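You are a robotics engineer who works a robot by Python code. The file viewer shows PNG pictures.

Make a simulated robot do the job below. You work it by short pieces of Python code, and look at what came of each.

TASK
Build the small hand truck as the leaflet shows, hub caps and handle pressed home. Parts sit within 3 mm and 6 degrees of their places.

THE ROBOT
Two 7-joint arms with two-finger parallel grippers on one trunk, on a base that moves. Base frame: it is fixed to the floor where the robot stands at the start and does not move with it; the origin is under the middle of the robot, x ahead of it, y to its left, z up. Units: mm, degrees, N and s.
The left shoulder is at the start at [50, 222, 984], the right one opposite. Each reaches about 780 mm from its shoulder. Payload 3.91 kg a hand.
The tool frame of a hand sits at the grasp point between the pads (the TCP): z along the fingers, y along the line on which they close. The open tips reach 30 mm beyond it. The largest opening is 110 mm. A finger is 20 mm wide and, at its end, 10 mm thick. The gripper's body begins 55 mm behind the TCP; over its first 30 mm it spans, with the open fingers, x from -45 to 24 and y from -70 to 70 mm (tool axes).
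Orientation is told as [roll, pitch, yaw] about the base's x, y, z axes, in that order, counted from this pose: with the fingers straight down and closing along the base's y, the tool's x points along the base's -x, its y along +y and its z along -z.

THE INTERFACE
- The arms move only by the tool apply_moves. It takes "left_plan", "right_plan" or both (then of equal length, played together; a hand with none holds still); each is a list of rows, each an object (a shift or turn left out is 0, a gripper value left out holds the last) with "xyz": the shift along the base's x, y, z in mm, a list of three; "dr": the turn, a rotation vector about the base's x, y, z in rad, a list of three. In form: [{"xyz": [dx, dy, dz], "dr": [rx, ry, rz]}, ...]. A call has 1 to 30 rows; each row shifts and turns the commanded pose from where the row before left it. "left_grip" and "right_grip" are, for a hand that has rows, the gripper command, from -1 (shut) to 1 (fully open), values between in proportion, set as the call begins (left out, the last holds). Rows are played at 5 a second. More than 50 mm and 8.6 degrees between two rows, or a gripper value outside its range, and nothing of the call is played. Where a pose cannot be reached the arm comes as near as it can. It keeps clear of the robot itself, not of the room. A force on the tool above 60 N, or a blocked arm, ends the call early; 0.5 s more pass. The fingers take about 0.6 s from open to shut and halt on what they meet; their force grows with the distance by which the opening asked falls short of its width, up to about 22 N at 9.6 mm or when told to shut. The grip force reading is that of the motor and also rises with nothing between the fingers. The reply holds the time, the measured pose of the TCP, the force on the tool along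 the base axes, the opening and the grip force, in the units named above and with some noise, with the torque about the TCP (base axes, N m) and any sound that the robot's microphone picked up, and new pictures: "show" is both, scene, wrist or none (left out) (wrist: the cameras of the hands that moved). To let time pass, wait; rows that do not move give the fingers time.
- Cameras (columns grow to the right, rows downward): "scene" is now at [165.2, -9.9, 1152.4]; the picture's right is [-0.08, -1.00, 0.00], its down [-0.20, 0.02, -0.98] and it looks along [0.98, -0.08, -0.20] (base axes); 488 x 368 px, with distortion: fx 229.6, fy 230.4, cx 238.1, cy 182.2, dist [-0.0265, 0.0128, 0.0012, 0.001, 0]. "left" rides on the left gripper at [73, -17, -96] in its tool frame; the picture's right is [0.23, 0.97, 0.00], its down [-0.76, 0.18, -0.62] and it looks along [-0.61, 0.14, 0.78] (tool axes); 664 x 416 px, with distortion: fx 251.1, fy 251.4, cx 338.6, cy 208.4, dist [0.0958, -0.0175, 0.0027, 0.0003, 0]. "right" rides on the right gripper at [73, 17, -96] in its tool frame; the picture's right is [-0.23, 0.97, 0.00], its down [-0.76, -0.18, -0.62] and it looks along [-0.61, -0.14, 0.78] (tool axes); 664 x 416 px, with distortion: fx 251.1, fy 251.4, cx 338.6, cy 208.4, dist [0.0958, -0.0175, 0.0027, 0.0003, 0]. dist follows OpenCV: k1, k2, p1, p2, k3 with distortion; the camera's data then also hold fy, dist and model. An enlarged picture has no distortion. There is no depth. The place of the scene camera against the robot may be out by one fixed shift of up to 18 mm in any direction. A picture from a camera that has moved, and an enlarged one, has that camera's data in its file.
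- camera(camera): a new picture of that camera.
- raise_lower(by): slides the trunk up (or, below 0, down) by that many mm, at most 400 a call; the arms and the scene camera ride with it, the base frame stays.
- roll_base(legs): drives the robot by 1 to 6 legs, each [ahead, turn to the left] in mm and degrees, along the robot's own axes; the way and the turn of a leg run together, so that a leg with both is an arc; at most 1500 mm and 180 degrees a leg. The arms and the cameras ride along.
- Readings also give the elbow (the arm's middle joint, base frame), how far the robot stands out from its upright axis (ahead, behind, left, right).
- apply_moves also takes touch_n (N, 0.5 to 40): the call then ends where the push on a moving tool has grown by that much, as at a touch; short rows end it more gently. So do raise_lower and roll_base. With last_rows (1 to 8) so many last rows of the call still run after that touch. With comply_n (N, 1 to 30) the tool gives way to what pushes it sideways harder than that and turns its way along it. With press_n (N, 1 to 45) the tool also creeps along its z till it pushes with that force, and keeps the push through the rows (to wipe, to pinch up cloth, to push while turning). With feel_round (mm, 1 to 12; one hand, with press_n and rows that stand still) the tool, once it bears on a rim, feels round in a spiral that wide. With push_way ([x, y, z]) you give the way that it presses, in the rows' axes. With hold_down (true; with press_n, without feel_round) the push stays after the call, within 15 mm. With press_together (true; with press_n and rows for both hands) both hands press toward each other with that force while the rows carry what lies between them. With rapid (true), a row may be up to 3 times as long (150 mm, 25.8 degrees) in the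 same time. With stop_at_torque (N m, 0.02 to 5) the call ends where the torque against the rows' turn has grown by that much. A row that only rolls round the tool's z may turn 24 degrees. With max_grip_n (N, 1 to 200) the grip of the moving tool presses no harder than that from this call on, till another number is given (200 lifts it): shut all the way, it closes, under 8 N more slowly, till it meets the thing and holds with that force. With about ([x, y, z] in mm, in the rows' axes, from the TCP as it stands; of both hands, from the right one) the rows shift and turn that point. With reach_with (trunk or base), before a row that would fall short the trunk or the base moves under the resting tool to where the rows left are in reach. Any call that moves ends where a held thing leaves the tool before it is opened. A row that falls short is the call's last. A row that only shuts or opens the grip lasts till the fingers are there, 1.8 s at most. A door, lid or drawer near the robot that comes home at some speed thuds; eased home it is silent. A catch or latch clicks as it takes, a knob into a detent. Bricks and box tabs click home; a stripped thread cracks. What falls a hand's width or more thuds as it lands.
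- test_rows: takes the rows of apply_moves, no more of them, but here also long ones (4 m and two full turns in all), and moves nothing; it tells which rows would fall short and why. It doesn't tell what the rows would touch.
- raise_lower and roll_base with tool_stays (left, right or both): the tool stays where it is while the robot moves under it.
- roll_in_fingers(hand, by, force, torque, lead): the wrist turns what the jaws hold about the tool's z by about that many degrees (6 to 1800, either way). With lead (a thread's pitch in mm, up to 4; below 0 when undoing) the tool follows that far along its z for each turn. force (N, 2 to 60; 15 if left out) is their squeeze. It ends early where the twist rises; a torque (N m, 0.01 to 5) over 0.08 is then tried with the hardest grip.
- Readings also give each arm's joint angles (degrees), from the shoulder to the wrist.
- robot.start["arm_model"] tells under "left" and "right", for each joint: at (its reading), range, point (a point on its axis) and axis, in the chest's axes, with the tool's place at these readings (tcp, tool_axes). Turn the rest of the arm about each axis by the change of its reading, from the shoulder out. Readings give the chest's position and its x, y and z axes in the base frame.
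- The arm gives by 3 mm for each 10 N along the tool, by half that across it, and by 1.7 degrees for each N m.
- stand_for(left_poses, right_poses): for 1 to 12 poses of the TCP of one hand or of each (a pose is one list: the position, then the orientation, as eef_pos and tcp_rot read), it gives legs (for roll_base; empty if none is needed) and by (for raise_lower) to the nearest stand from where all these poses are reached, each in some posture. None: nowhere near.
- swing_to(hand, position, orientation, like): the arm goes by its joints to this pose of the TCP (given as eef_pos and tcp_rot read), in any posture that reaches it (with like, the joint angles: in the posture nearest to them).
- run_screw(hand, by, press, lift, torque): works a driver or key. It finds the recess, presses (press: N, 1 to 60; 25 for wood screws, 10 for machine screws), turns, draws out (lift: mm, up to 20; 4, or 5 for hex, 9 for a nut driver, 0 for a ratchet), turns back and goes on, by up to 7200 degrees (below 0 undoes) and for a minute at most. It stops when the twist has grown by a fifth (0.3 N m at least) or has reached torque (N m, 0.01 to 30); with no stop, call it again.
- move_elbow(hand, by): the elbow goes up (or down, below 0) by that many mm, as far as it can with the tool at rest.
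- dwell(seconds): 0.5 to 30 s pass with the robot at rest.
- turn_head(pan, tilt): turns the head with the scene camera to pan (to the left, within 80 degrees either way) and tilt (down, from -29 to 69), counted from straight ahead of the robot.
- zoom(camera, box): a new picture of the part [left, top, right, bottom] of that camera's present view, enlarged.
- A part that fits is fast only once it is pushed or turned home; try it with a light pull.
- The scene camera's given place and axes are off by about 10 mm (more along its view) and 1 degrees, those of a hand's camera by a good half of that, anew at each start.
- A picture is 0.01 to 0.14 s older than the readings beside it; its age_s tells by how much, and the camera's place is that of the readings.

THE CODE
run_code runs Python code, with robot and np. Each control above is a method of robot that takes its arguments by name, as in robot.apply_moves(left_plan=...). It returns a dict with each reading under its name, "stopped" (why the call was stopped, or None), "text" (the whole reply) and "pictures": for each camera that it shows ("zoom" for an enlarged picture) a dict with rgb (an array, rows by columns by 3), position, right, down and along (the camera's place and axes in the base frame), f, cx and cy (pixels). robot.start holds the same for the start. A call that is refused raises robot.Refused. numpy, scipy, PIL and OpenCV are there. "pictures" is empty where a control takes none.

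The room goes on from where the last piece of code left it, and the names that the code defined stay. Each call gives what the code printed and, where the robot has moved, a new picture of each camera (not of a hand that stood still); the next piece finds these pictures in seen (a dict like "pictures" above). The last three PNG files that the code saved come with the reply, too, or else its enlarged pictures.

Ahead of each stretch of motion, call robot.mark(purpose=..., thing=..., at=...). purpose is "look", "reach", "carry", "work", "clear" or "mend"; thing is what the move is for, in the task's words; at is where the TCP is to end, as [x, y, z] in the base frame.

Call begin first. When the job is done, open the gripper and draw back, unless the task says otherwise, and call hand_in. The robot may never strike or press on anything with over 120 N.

Request:
begin()

```text
The code runs in /workdir/runs/start0.
time: 0.0
left_eef_pos: [458.2, 107.0, 1101.8]
left_tcp_rot: [-0.1, 0.0, 0.0]
left_force: [-0.4, -1.1, -0.2]
left_torque: [-0.01, 0.02, 0.02]
left_grip_width: 110.2
left_gripper_force: 0.1
left_joint angles: [127.5, 17.5, -91.0, 61.5, -61.7, 115.2, -129.8]
left_elbow: [281.5, 294.2, 1158.9]
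right_eef_pos: [278.5, -196.5, 1102.3]
right_tcp_rot: [0.1, -0.1, -0.1]
right_force: [0.3, -0.4, -0.5]
right_torque: [-0.02, -0.02, -0.01]
right_grip_width: 110.2
right_gripper_force: 0.0
right_joint angles: [-9.1, 138.1, 54.3, 106.0, -31.7, 102.8, -128.2]
right_elbow: [95.4, -406.1, 1213.1]
trunk travel left (down, up): [-226.0, 256.0]
robot x, y, heading: [0.6, 2.3, 0.1]
stands out: [506.0, 293.0, 356.0, 482.0]
chest position: [0.4, -0.0, 984.8]
chest axes: [[1.0, 0.0, 0.0], [0.0, 1.0, 0.0], [0.0, 0.0, 1.0]]
head pan, tilt: [-4.5, 11.6]
at 0 s; pictures: scene, right, left
```

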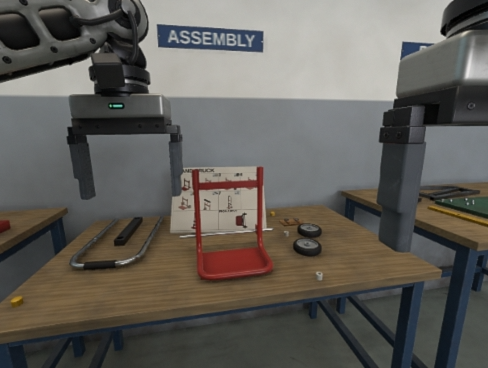

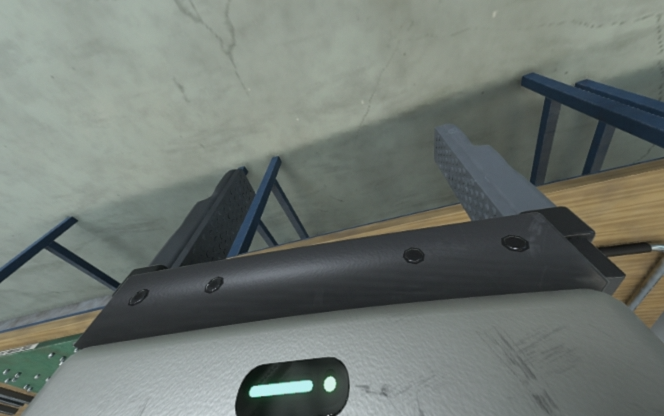

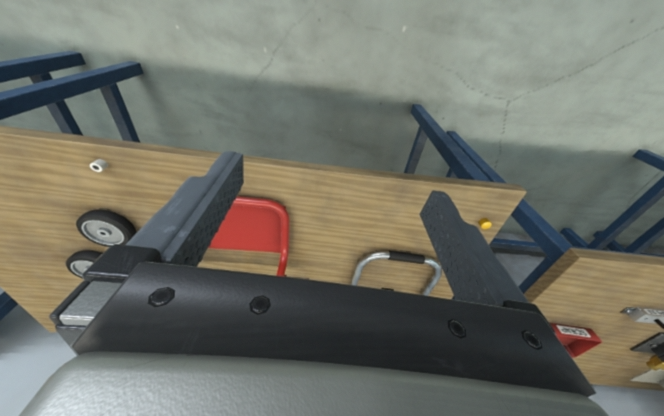

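```python
from PIL import Image
import cv2
def save(p,name,scale=1):
    im=Image.fromarray(p['rgb'].astype(np.uint8))
    if scale!=1: im=im.resize((int(im.width*scale),int(im.height*scale)),Image.LANCZOS)
    im.save(name)
print(robot.start.keys())
print(robot.start['arm_model'])
r=robot.zoom(camera='scene',box=[165,160,275,242])
p=r['pictures']['zoom']; print({k:v for k,v in p.items() if k!='rgb'},p['rgb'].shape)
save(p,'a.png')
r=robot.zoom(camera='scene',box=[250,195,370,285]);save(r['pictures']['zoom'],'b.png')
r=robot.zoom(camera='scene',box=[0,190,180,325]);save(r['pictures']['zoom'],'c.png')
```

```text
dict_keys(['stopped', 'text', 'time', 'left_eef_pos', 'left_tcp_rot', 'left_force', 'left_torque', 'left_grip_width', 'left_gripper_force', 'left_joint angles', 'left_elbow', 'right_eef_pos', 'right_tcp_rot', 'right_force', 'right_torque', 'right_grip_width', 'right_gripper_force', 'right_joint angles', 'right_elbow', 'trunk travel left (down, up)', 'robot x, y, heading', 'stands out', 'chest position', 'chest axes', 'head pan, tilt', 'pictures', 'arm_model'])
{'left': {'at': [127.49, 17.47, -90.97, 61.55, -61.65, 115.16, -129.77], 'range': [[-66.0, 170.0], [-23.0, 147.0], [-147.0, 147.0], [2.0, 144.0], [-164.0, 164.0], [-115.0, 115.0], [-172.0, 172.0]], 'point': [[50.0, 157.8, 0.0], [50.0, 222.2, 0.0], [117.6, 249.0, 51.8], [280.2, 292.5, 176.1], [344.5, 242.8, 223.9], [457.9, 106.6, 307.2], [458.0, 106.5, 252.2]], 'axis': [[0.0, -1.0, 0.0], [-0.6086, 0.0, 0.7935], [-0.7569, -0.3002, -0.5805], [0.6045, 0.0162, -0.7965], [-0.5791, 0.6955, -0.4253], [0.7685, 0.6399, 0.0001], [-0.0002, 0.0001, 1.0]], 'slides': [False, False, False, False, False, False, False], 'tcp': [458.0, 106.5, 117.2], 'tool_axes': [[-1.0, -0.0003, -0.0002], [-0.0003, 1.0, -0.0001], [0.0002, -0.0001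, -1.0]]}, 'right': {'at': [-9.05, 138.11, 54.32, 105.97, -31.72, 102.84, -128.17], 'range': [[-66.0, 170.0], [-23.0, 147.0], [-147.0, 147.0], [2.0, 144.0], [-164.0, 164.0], [-115.0, 115.0], [-172.0, 172.0]], 'point': [[50.0, -157.8, 0.0], [50.0, -222.2, 0.0], [60.5, -281.9, 65.6], [98.1, -408.9, 227.7], [159.6, -347.9, 264.9], [277.8, -198.0, 308.9], [277.9, -197.9, 253.9]], 'axis': [[0.0, -1.0, 0.0], [-0.9876, 0.0, 0.1573], [0.1171, -0.6677, 0.7351], [-0.7409, 0.4342, 0.5124], [0.6036, 0.765, 0.2245], [-0.7851, 0.6194, 0.0001], [0.0013, 0.0019, -1.0]], 'slides': [False, False, False, False, False, False, False], 'tcp': [278.1, -197.7, 118.9], 'tool_axes': [[-1.0, 0.0017, -0.0013], [0.0017, 1.0, 0.0019], [0.0013, 0.0019, -1.0]]}}
{'position': array([ 165.2,   -9.9, 1152.4]), 'right': array([-0.079 , -0.9969,  0.    ]), 'down': array([-0.2006,  0.0159, -0.9795]), 'along': array([ 0.9765, -0.0774, -0.2013]), 'f': 1015.0, 'cx': 324.5, 'cy': 103.1, 'age_s': 0.094} (372, 488, 3)
at 0 s; pictures: a.png, b.png, c.png
```

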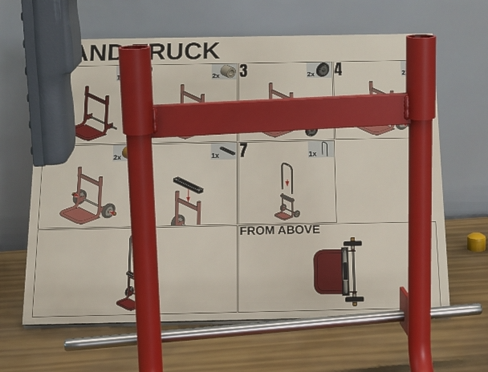

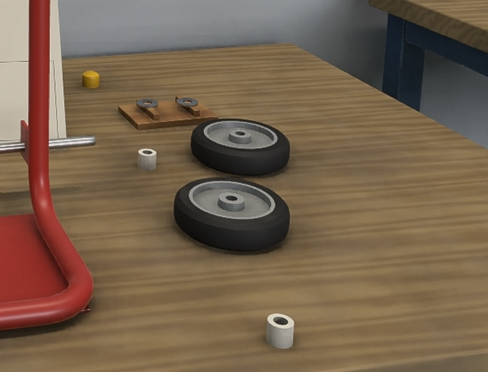

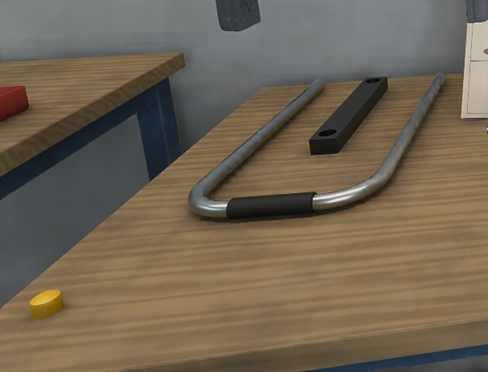

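```python
def zoom(cam,box,name=None,scale=2):
    r=robot.zoom(camera=cam,box=[float(b) for b in box]); p=r['pictures']['zoom']
    if name: save(p,name,scale)
    return p
zoom('scene',[170,168,222,208],'a.png',2)
zoom('scene',[215,168,267,208],'b.png',2)
zoom('scene',[172,190,262,238],'c.png',2)
```

```text
at 0 s; pictures: a.png, b.png, c.png
```

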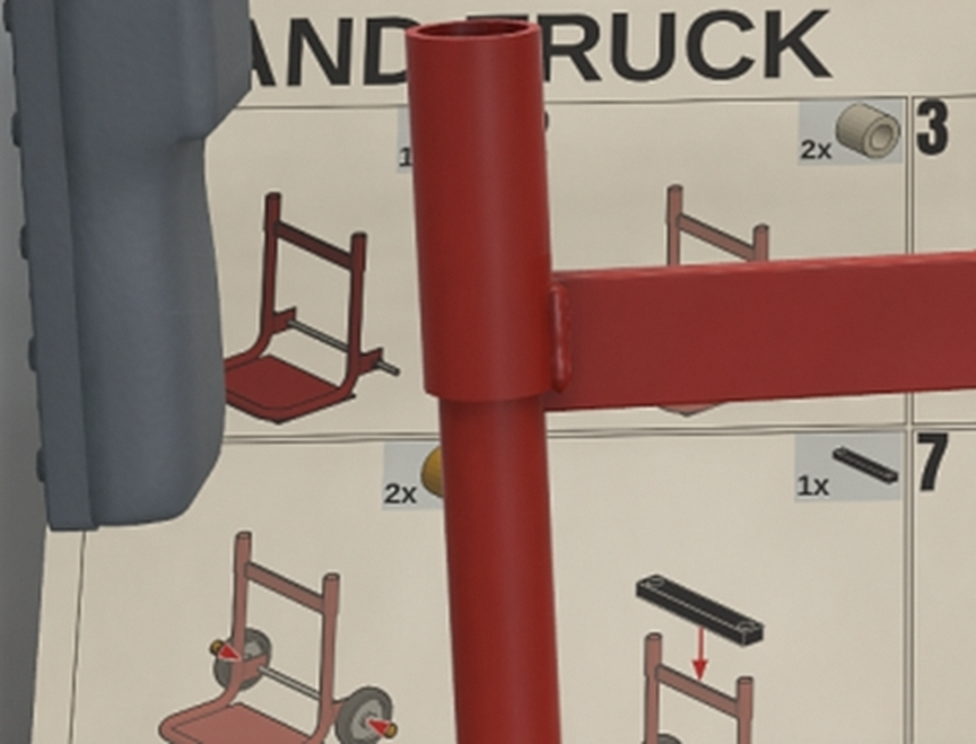

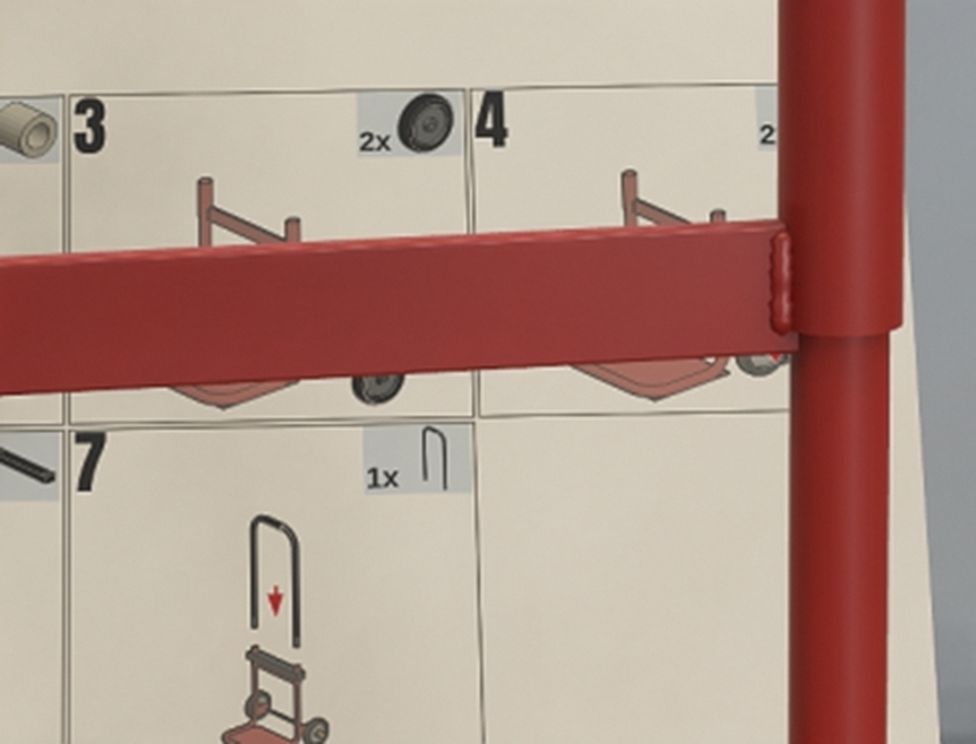

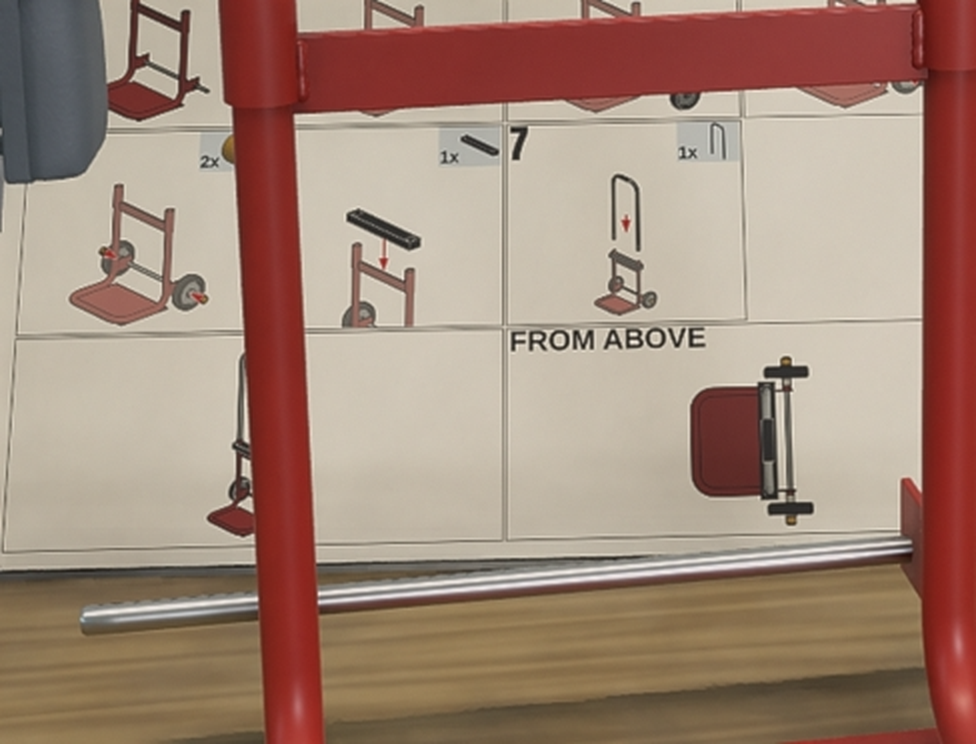

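```python
from scipy.spatial.transform import Rotation as Rot
np.set_printoptions(precision=2,suppress=True,linewidth=150)
def ray(p,uv):
    f=p['f']; fy=p.get('fy',f)
    if 'dist' in p:
        K=np.array([[f,0,p['cx']],[0,fy,p['cy']],[0,0,1]])
        x,y=cv2.undistortPointsIter(np.array([[uv]],float),K,np.array(p['dist'],float),None,None,(3,100,1e-9))[0,0]
    else:
        x=(uv[0]-p['cx'])/f; y=(uv[1]-p['cy'])/fy
    d=x*np.array(p['right'])+y*np.array(p['down'])+np.array(p['along'])
    return np.array(p['position'],float),d/np.linalg.norm(d)
def proj(p,X):
    X=np.atleast_2d(np.array(X,float))-p['position']
    c=np.stack([X@p['right'],X@p['down'],X@p['along']],1)
    f=p['f']; fy=p.get('fy',f)
    x=c[:,0]/c[:,2]; y=c[:,1]/c[:,2]
    if 'dist' in p:
        k1,k2,p1,p2,k3=p['dist']; r2=x*x+y*y; s=1+k1*r2+k2*r2*r2+k3*r2**3
        x,y=x*s+2*p1*x*y+p2*(r2+2*x*x), y*s+p1*(r2+2*y*y)+2*p2*x*y
    o=np.stack([f*x+p['cx'],fy*y+p['cy']],1)
    return o[0] if len(o)==1 else o
def onz(p,uv,z):
    o,d=ray(p,uv); return o+d*(z-o[2])/d[2]
def tri(*obs):
    A=np.zeros((3,3));b=np.zeros(3);rs=[ray(p,uv) for p,uv in obs]
    for o,d in rs:
        M=np.eye(3)-np.outer(d,d);A+=M;b+=M@o
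    X=np.linalg.solve(A,b)
    return X,np.array([np.linalg.norm(np.cross(X-o,d)) for o,d in rs])
S0=robot.start['pictures']['scene'];L0=robot.start['pictures']['left']
print({k:v for k,v in L0.items() if k!='rgb'})
print('cap',tri((S0,(17,300)),(L0,(486,224))))
print('spacer',tri((S0,(319,275)),(L0,(98,165))))
print('wheel',tri((S0,(307,243)),(L0,(104,232))))
zoom('scene',[230,210,262,234],'a.png',2)
zoom('scene',[265,205,310,240],'b.png',2)
zoom('left',[60,140,160,290],'c.png',2)
```

```text
{'position': array([ 384.5,   88.9, 1195.9]), 'right': array([-0.23,  0.97, -0.  ]), 'down': array([0.76, 0.18, 0.62]), 'along': array([ 0.61,  0.14, -0.78]), 'f': 251.1, 'cx': 338.6, 'cy': 208.4, 'fy': 251.4, 'dist': array([ 0.1 , -0.02,  0.  ,  0.  ,  0.  ]), 'model': 'radial', 'age_s': 0.074}
cap (array([686.89, 491.72, 764.3 ]), array([3.64, 3.64]))
spacer (array([ 712.51, -276.94,  775.06]), array([0.47, 0.47]))
wheel (array([ 872.17, -302.79,  790.42]), array([0.36, 0.36]))
at 0 s; pictures: a.png, b.png, c.png
```

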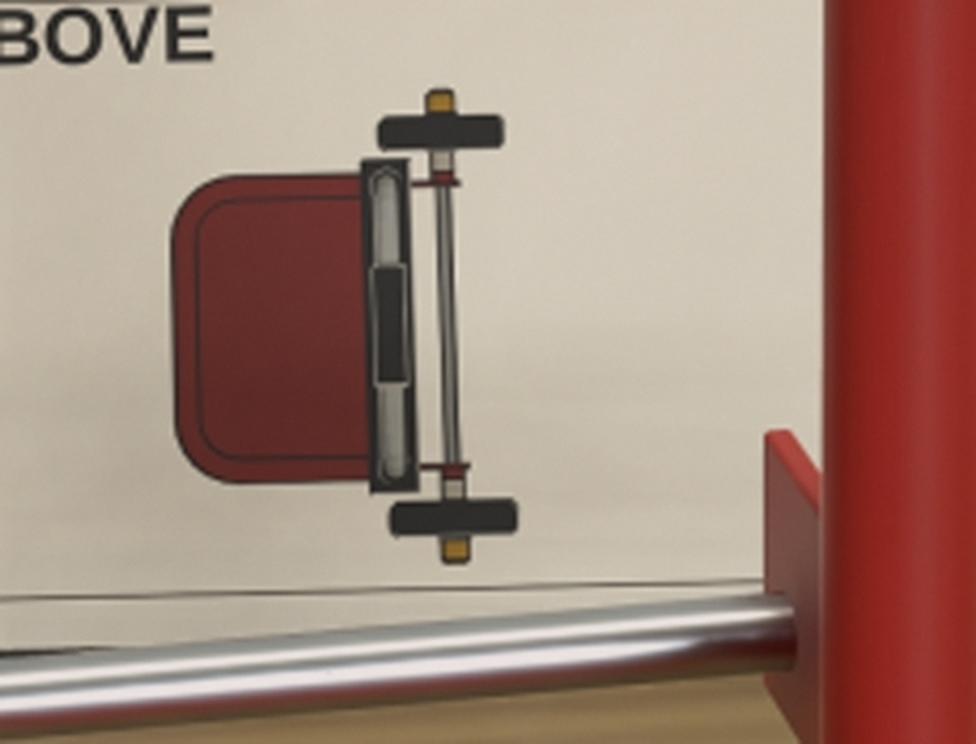

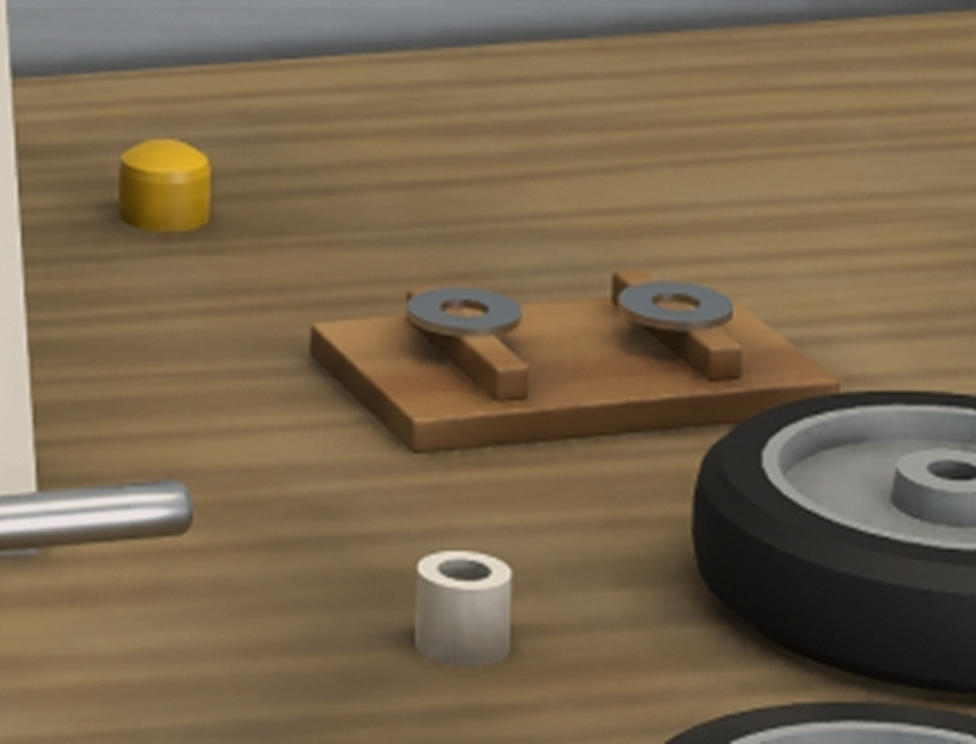

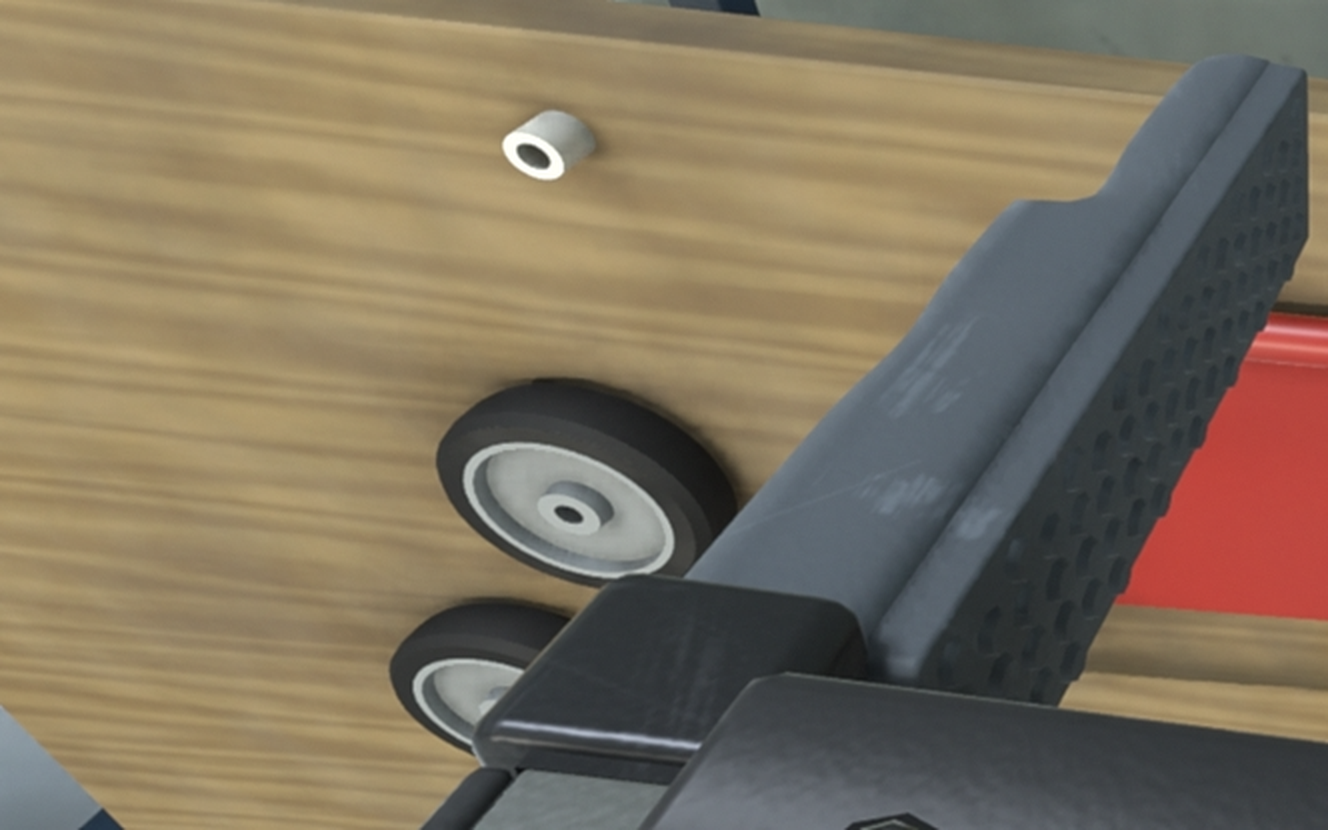

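```python
ZT=760
pts={'tableFR':(441,269),'tableBR':(322,207),'tableF-left':(0,337),'tableBL':(97,221),'cap1':(17,303),'cap2':(272.6,215.5),'sp1':(319,279),'sp2':(286.5,235.5),
'wheel1':(307,250),'wheel2':(309,234),'wash':(291,223),'plateFL':(200,281),'plateFR':(273,272),'leafL':(170,233),'leafR':(266,229),'hL':(117,220),'hR':(163,218),'grip':(100,268),'barN':(120,246),'barF':(138,222)}
for k,v in pts.items(): print(k,onz(S0,v,ZT))
print('tableFL',onz(L0,(524,190),ZT),onz(L0,(0,131),ZT))
Z1=zoom('scene',[175,160,290,290],'a.png',2)
Z2=zoom('scene',[60,205,175,280],'b.png',2)
Z3=zoom('left',[200,180,460,300],'c.png',2)
```

```text
tableFR [ 733.21 -667.77  760.  ]
tableBR [1349.37 -573.59  760.  ]
tableF-left [584.35 434.8  760.  ]
tableBL [1224.33  571.5   760.  ]
cap1 [681.09 483.33 760.  ]
cap2 [1235.94 -267.31  760.  ]
sp1 [ 716.78 -280.27  760.  ]
sp2 [1002.37 -270.28  760.  ]
wheel1 [ 880.5  -308.16  760.  ]
wheel2 [1008.7  -365.45  760.  ]
wash [1131.08 -328.61  760.  ]
plateFL [734.25  50.45 760.  ]
plateFR [ 760.56 -159.74  760.  ]
leafL [1062.65  199.48  760.  ]
leafR [1072.97 -201.37  760.  ]
hL [1230.81  482.55  760.  ]
hR [1242.09  270.03  760.  ]
grip [819.41 358.89 760.  ]
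barN [960.71 357.67 760.  ]
barF [1197.29  373.51  760.  ]
tableFL [590.63 517.6  760.  ] [ 690.26 -413.4   760.  ]
at 0 s; pictures: a.png, b.png, c.png
```

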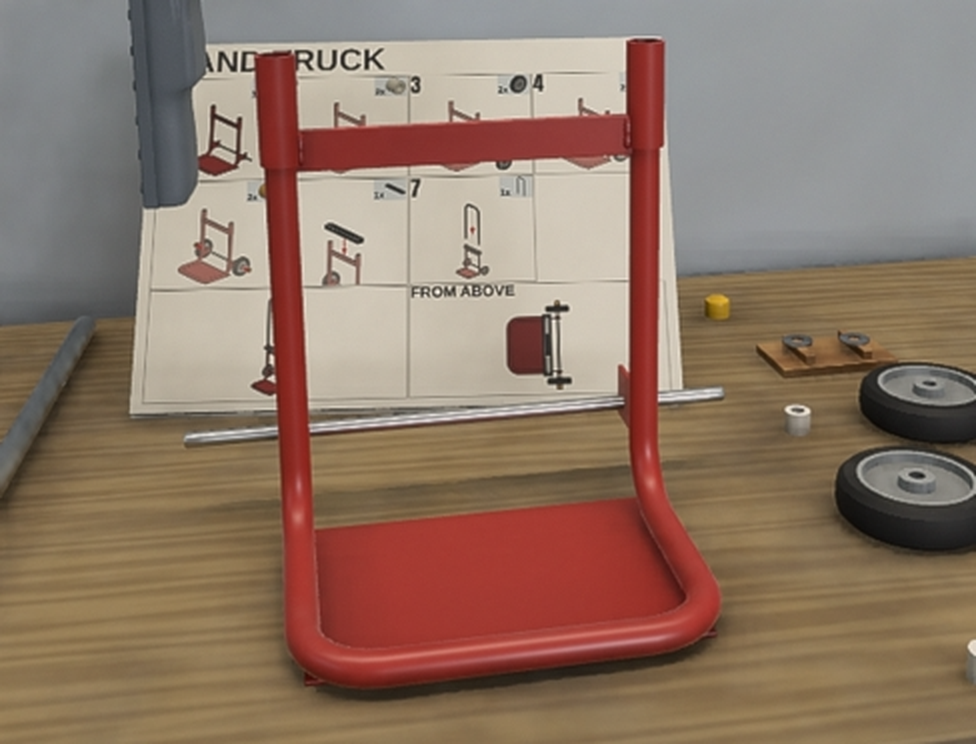

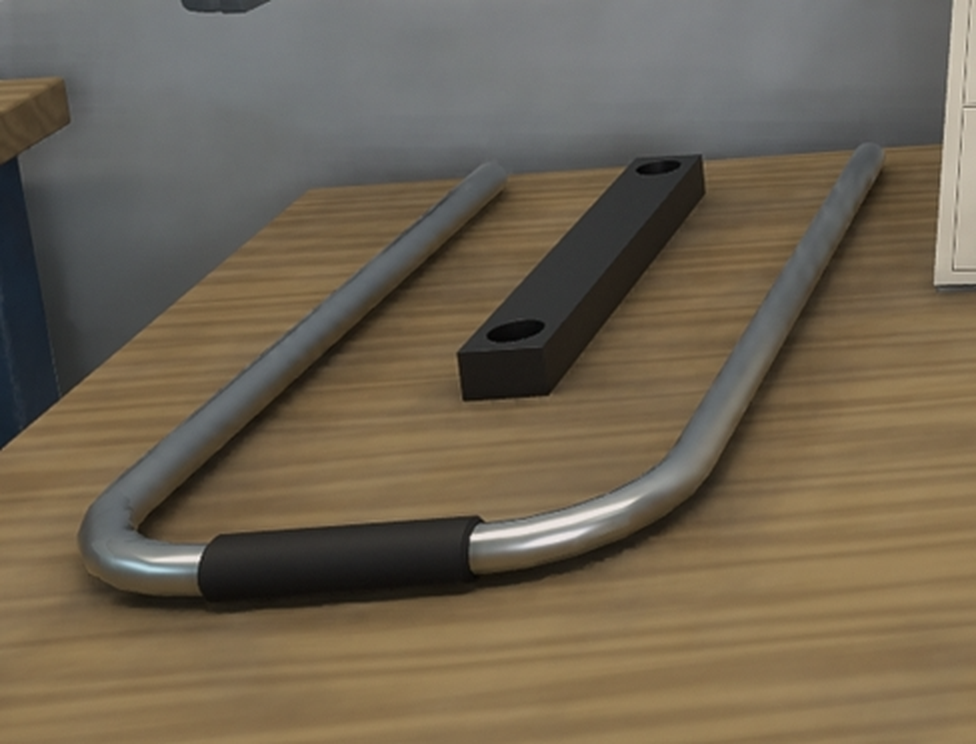

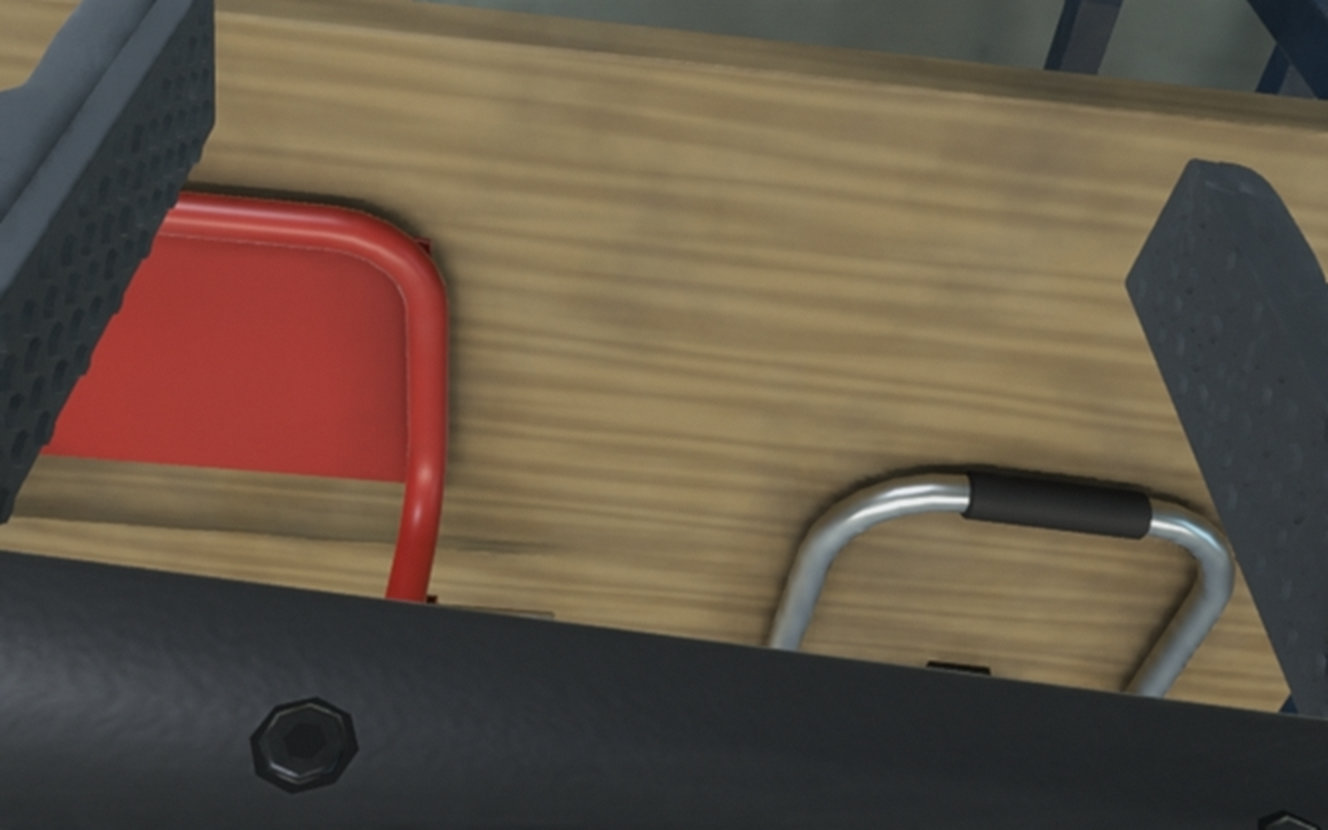

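```python
R0=robot.start['pictures']['right']
for u in (0,200,400,660): print(onz(R0,(u,0),0),onz(L0,(u,0),0))
for pose in ([1236,-267,795,0,0,0],[1236,-267,790,0,-45,0],[1131,-329,800,0,0,0],[1000,-270,800,0,0,0]):
    r=robot.stand_for(right_poses=[pose]); print(pose,r['text'])
r=robot.stand_for(right_poses=[[985,-240,830,45,0,7]],left_poses=[[945,120,830,-45,0,7]]); print(r['text'])
print(robot.start['text'])
import inspect
print([m for m in dir(robot) if not m.startswith('_')])
```

```text
[  -21.09 -1315.61     0.  ] [  685.51 -1036.5      0.  ]
[ 106.94 -658.5     0.  ] [ 508.38 -388.12    0.  ]
[261.35  32.22   0.  ] [340.87 298.69   0.  ]
[493.08 887.     0.  ] [ 171.02 1161.45    0.  ]
[1236, -267, 795, 0, 0, 0] legs: None
by: None
[1236, -267, 790, 0, -45, 0] legs: [[0.0, -9.5], [456.2, 0.0], [0.0, 69.5]]
by: 0.0
[1131, -329, 800, 0, 0, 0] legs: [[0.0, -26.6], [503.1, 0.0], [0.0, 86.6]]
by: 0.0
[1000, -270, 800, 0, 0, 0] legs: [[0.0, -15.9], [546.0, 0.0], [0.0, 15.9]]
by: 0.0
legs: [[0.0, -15.9], [546.0, 0.0], [0.0, 15.9]]
by: 0.0
time: 0.0
left_eef_pos: [458.2, 107.0, 1101.8]
left_tcp_rot: [-0.1, 0.0, 0.0]
left_force: [-0.4, -1.1, -0.2]
left_torque: [-0.01, 0.02, 0.02]
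left_grip_width: 110.2
left_gripper_force: 0.1
left_joint angles: [127.5, 17.5, -91.0, 61.5, -61.7, 115.2, -129.8]
left_elbow: [281.5, 294.2, 1158.9]
right_eef_pos: [278.5, -196.5, 1102.3]
right_tcp_rot: [0.1, -0.1, -0.1]
right_force: [0.3, -0.4, -0.5]
right_torque: [-0.02, -0.02, -0.01]
right_grip_width: 110.2
right_gripper_force: 0.0
right_joint angles: [-9.1, 138.1, 54.3, 106.0, -31.7, 102.8, -128.2]
right_elbow: [95.4, -406.1, 1213.1]
trunk travel left (down, up): [-226.0, 256.0]
robot x, y, heading: [0.6, 2.3, 0.1]
stands out: [506.0, 293.0, 356.0, 482.0]
chest position: [0.4, -0.0, 984.8]
chest axes: [[1.0, 0.0, 0.0], [0.0, 1.0, 0.0], [0.0, 0.0, 1.0]]
head pan, tilt: [-4.5, 11.6]
['Refused', 'start']
at 0 s; pictures: scene
```

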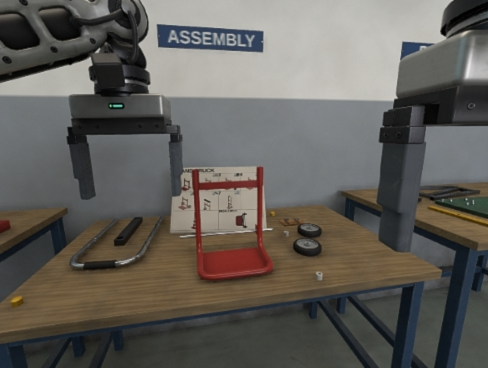

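```python
import time
r=robot.test_rows(right_plan=[{'xyz':[100,0,-100],'dr':[0,0,-1.0]}]); print(r['text'])
G1=zoom('scene',[20,40,240,210],'a.png',2)
G2=zoom('scene',[300,110,488,260],'b.png',2)
G3=zoom('right',[130,100,560,300],'c.png',2)
```

```text
every row is in reach
at 0 s; pictures: scene, a.png, b.png, c.png
```

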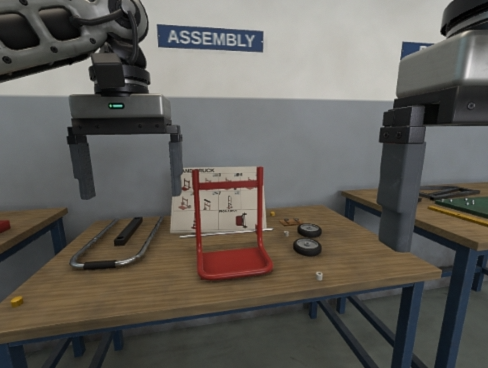

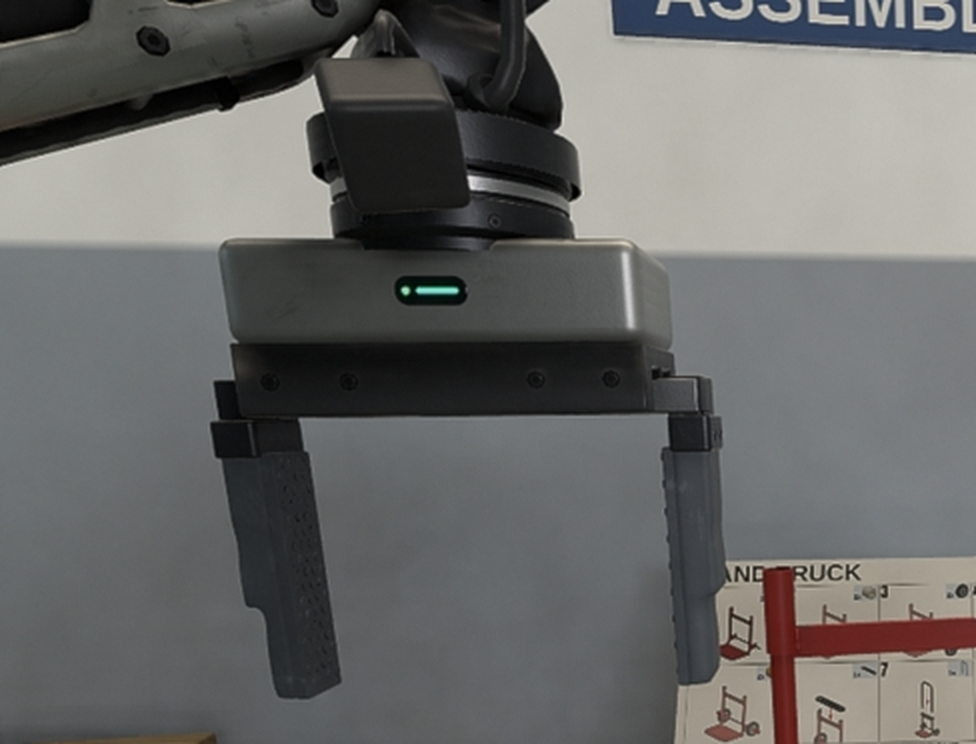

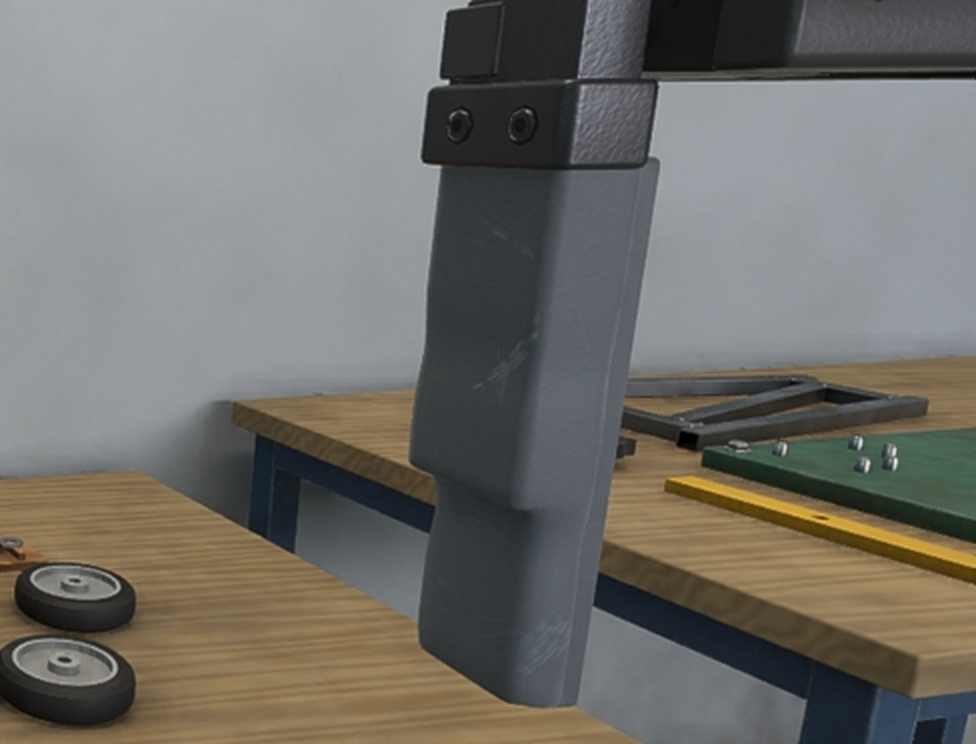

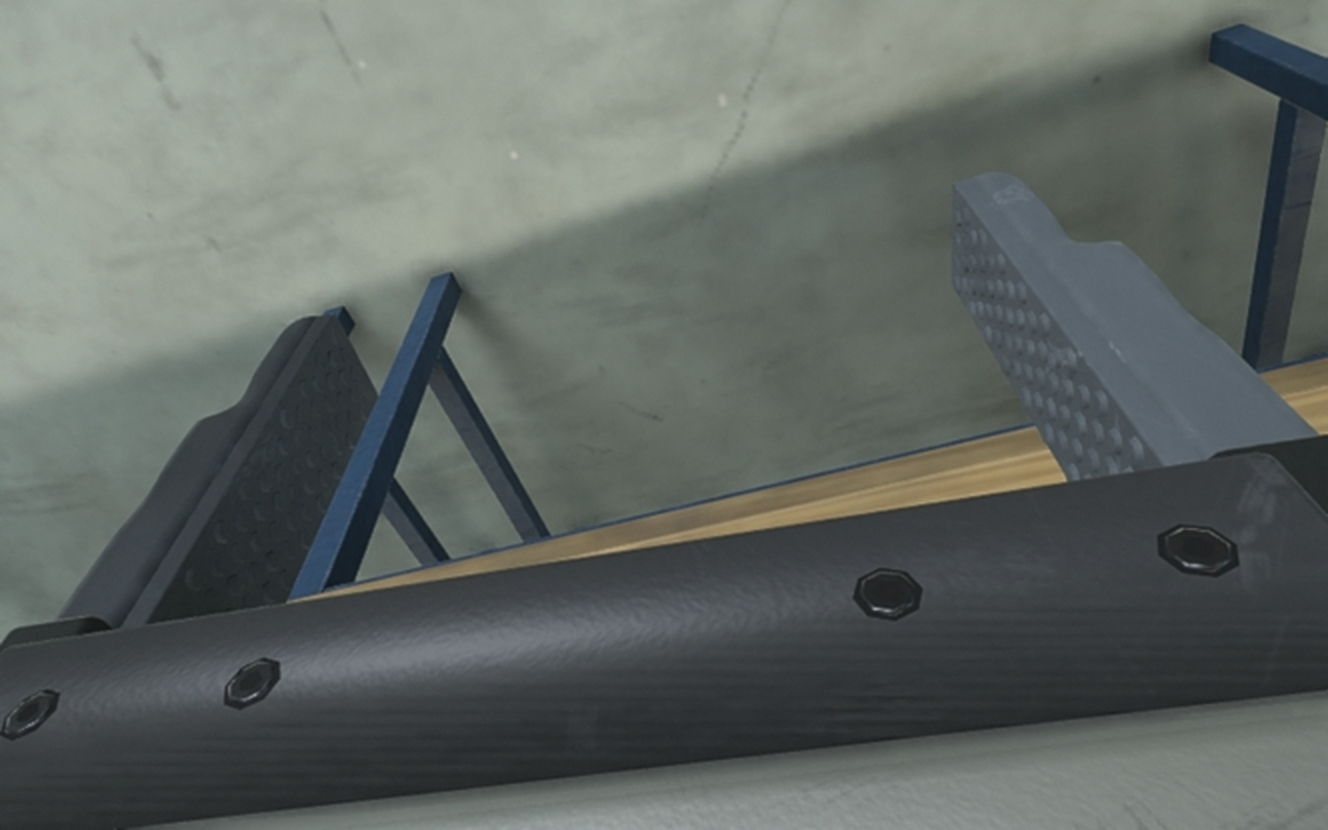

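```python
from scipy.optimize import least_squares
AM=robot.start['arm_model']
def rv(v): return Rot.from_rotvec(v).as_matrix()
def rodr(a,t):
    K=np.array([[0,-a[2],a[1]],[a[2],0,-a[0]],[-a[1],a[0],0]]); return np.eye(3)+np.sin(t)*K+(1-np.cos(t))*K@K
def Rz(d): return rodr([0,0,1],np.radians(d))
def Ry(d): return rodr([0,1,0],np.radians(d))
def Rx(d): return rodr([1,0,0],np.radians(d))
def unit(v): v=np.array(v,float); return v/np.linalg.norm(v)
RT0=np.diag([-1.,1,-1])
def rpy2R(r): return Rot.from_euler('xyz',r,degrees=True).as_matrix()@RT0
def R2rpy(R): return Rot.from_matrix(R@RT0).as_euler('xyz',degrees=True)
ARM={h:dict(at=np.array(AM[h]['at']),rng=np.array(AM[h]['range']),P=np.array(AM[h]['point']),A=np.array([unit(a) for a in AM[h]['axis']]),tcp=np.array(AM[h]['tcp']),R=Rot.from_matrix(np.array(AM[h]['tool_axes']).T).as_matrix()) for h in ('left','right')}
def fk(h,q):
    m=ARM[h];R=np.eye(3);t=np.zeros(3);Ps=[];As=[]
    for i in range(7):
        Ps.append(R@m['P'][i]+t);As.append(R@m['A'][i])
        Ri=rodr(m['A'][i],np.radians(q[i]-m['at'][i]))
        t=R@(m['P'][i]-Ri@m['P'][i])+t;R=R@Ri
    return R@m['tcp']+t,R@m['R'],np.array(Ps),np.array(As)
def ik(h,p,R,q0,it=60,null=0.0):
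    m=ARM[h];q=np.array(q0,float);mid=m['rng'].mean(1);half=(m['rng'][:,1]-m['rng'][:,0])/2
    for k in range(it):
        pp,RR,Ps,As=fk(h,q)
        e=np.r_[p-pp,200*cv2.Rodrigues(R@RR.T)[0].ravel()]
        n=np.linalg.norm(e)
        if n<0.3 and (null==0 or k>it-15): break
        J=np.r_[np.cross(As,pp-Ps).T,200*As.T]
        Ji=J.T@np.linalg.inv(J@J.T+100*np.eye(6))
        dq=Ji@(e*min(1,100/n))
        if null and k<it-15: dq+=(np.eye(7)-Ji@J)@(-null*((q-mid)/half)**5)
        q=np.clip(q+np.degrees(dq),m['rng'][:,0],m['rng'][:,1])
    return q,n
def margin(h,q): r=ARM[h]['rng']; return min((q-r[:,0]).min(),(r[:,1]-q).min())
for h in ARM:
    p,R,Ps,As=fk(h,np.zeros(7)); print(h,p,R,Ps,As,sep='\n')
def Rzx(z,x):
    z=unit(z);x=unit(np.array(x,float)-z*np.dot(z,x));return np.c_[x,np.cross(z,x),z]
def pickR(phi,al=45,top=True):
    f=np.array([np.cos(np.radians(phi)),np.sin(np.radians(phi)),0]);a=np.radians(al)
    return Rzx(f*np.sin(a)+np.array([0,0,-np.cos(a)]),f if top else -f)
def insR(h,al=45,psi=0,top=True):
    inw=np.array([0,1. if h=='right' else -1.,0]);a=np.radians(al)
    f=np.array([np.sin(np.radians(psi)),0,-np.cos(np.radians(psi))])
    return Rzx(inw*np.cos(a)+f*np.sin(a),f if top else -f)
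```

```text
left
[  49.65  222.24 -775.53]
[[-1.  0. -0.]
 [ 0.  1.  0.]
 [ 0.  0. -1.]]
[[  50.    157.8     0.  ]
 [  50.    222.2     0.  ]
 [  49.96  222.2   -89.28]
 [  69.89  222.21 -297.57]
 [  49.87  222.22 -389.7 ]
 [  49.83  222.23 -585.53]
 [  49.69  222.22 -640.53]]
[[ 0. -1.  0.]
 [ 1.  0. -0.]
 [ 0.  0.  1.]
 [-0. -1. -0.]
 [ 0.  0.  1.]
 [-0. -1. -0.]
 [ 0. -0.  1.]]
right
[  50.14 -222.24 -775.73]
[[-1. -0.  0.]
 [-0.  1. -0.]
 [-0. -0. -1.]]
[[  50.   -157.8     0.  ]
 [  50.   -222.2     0.  ]
 [  50.05 -222.12  -89.32]
 [  70.08 -222.17 -297.69]
 [  50.15 -222.15 -389.83]
 [  50.12 -222.2  -585.73]
 [  50.11 -222.18 -640.73]]
[[ 0. -1.  0.]
 [-1.  0. -0.]
 [ 0.  0. -1.]
 [ 0. -1. -0.]
 [-0.  0. -1.]
 [-0. -1. -0.]
 [ 0. -0. -1.]]
at 0 s; pictures: none, as the robot has not moved
```

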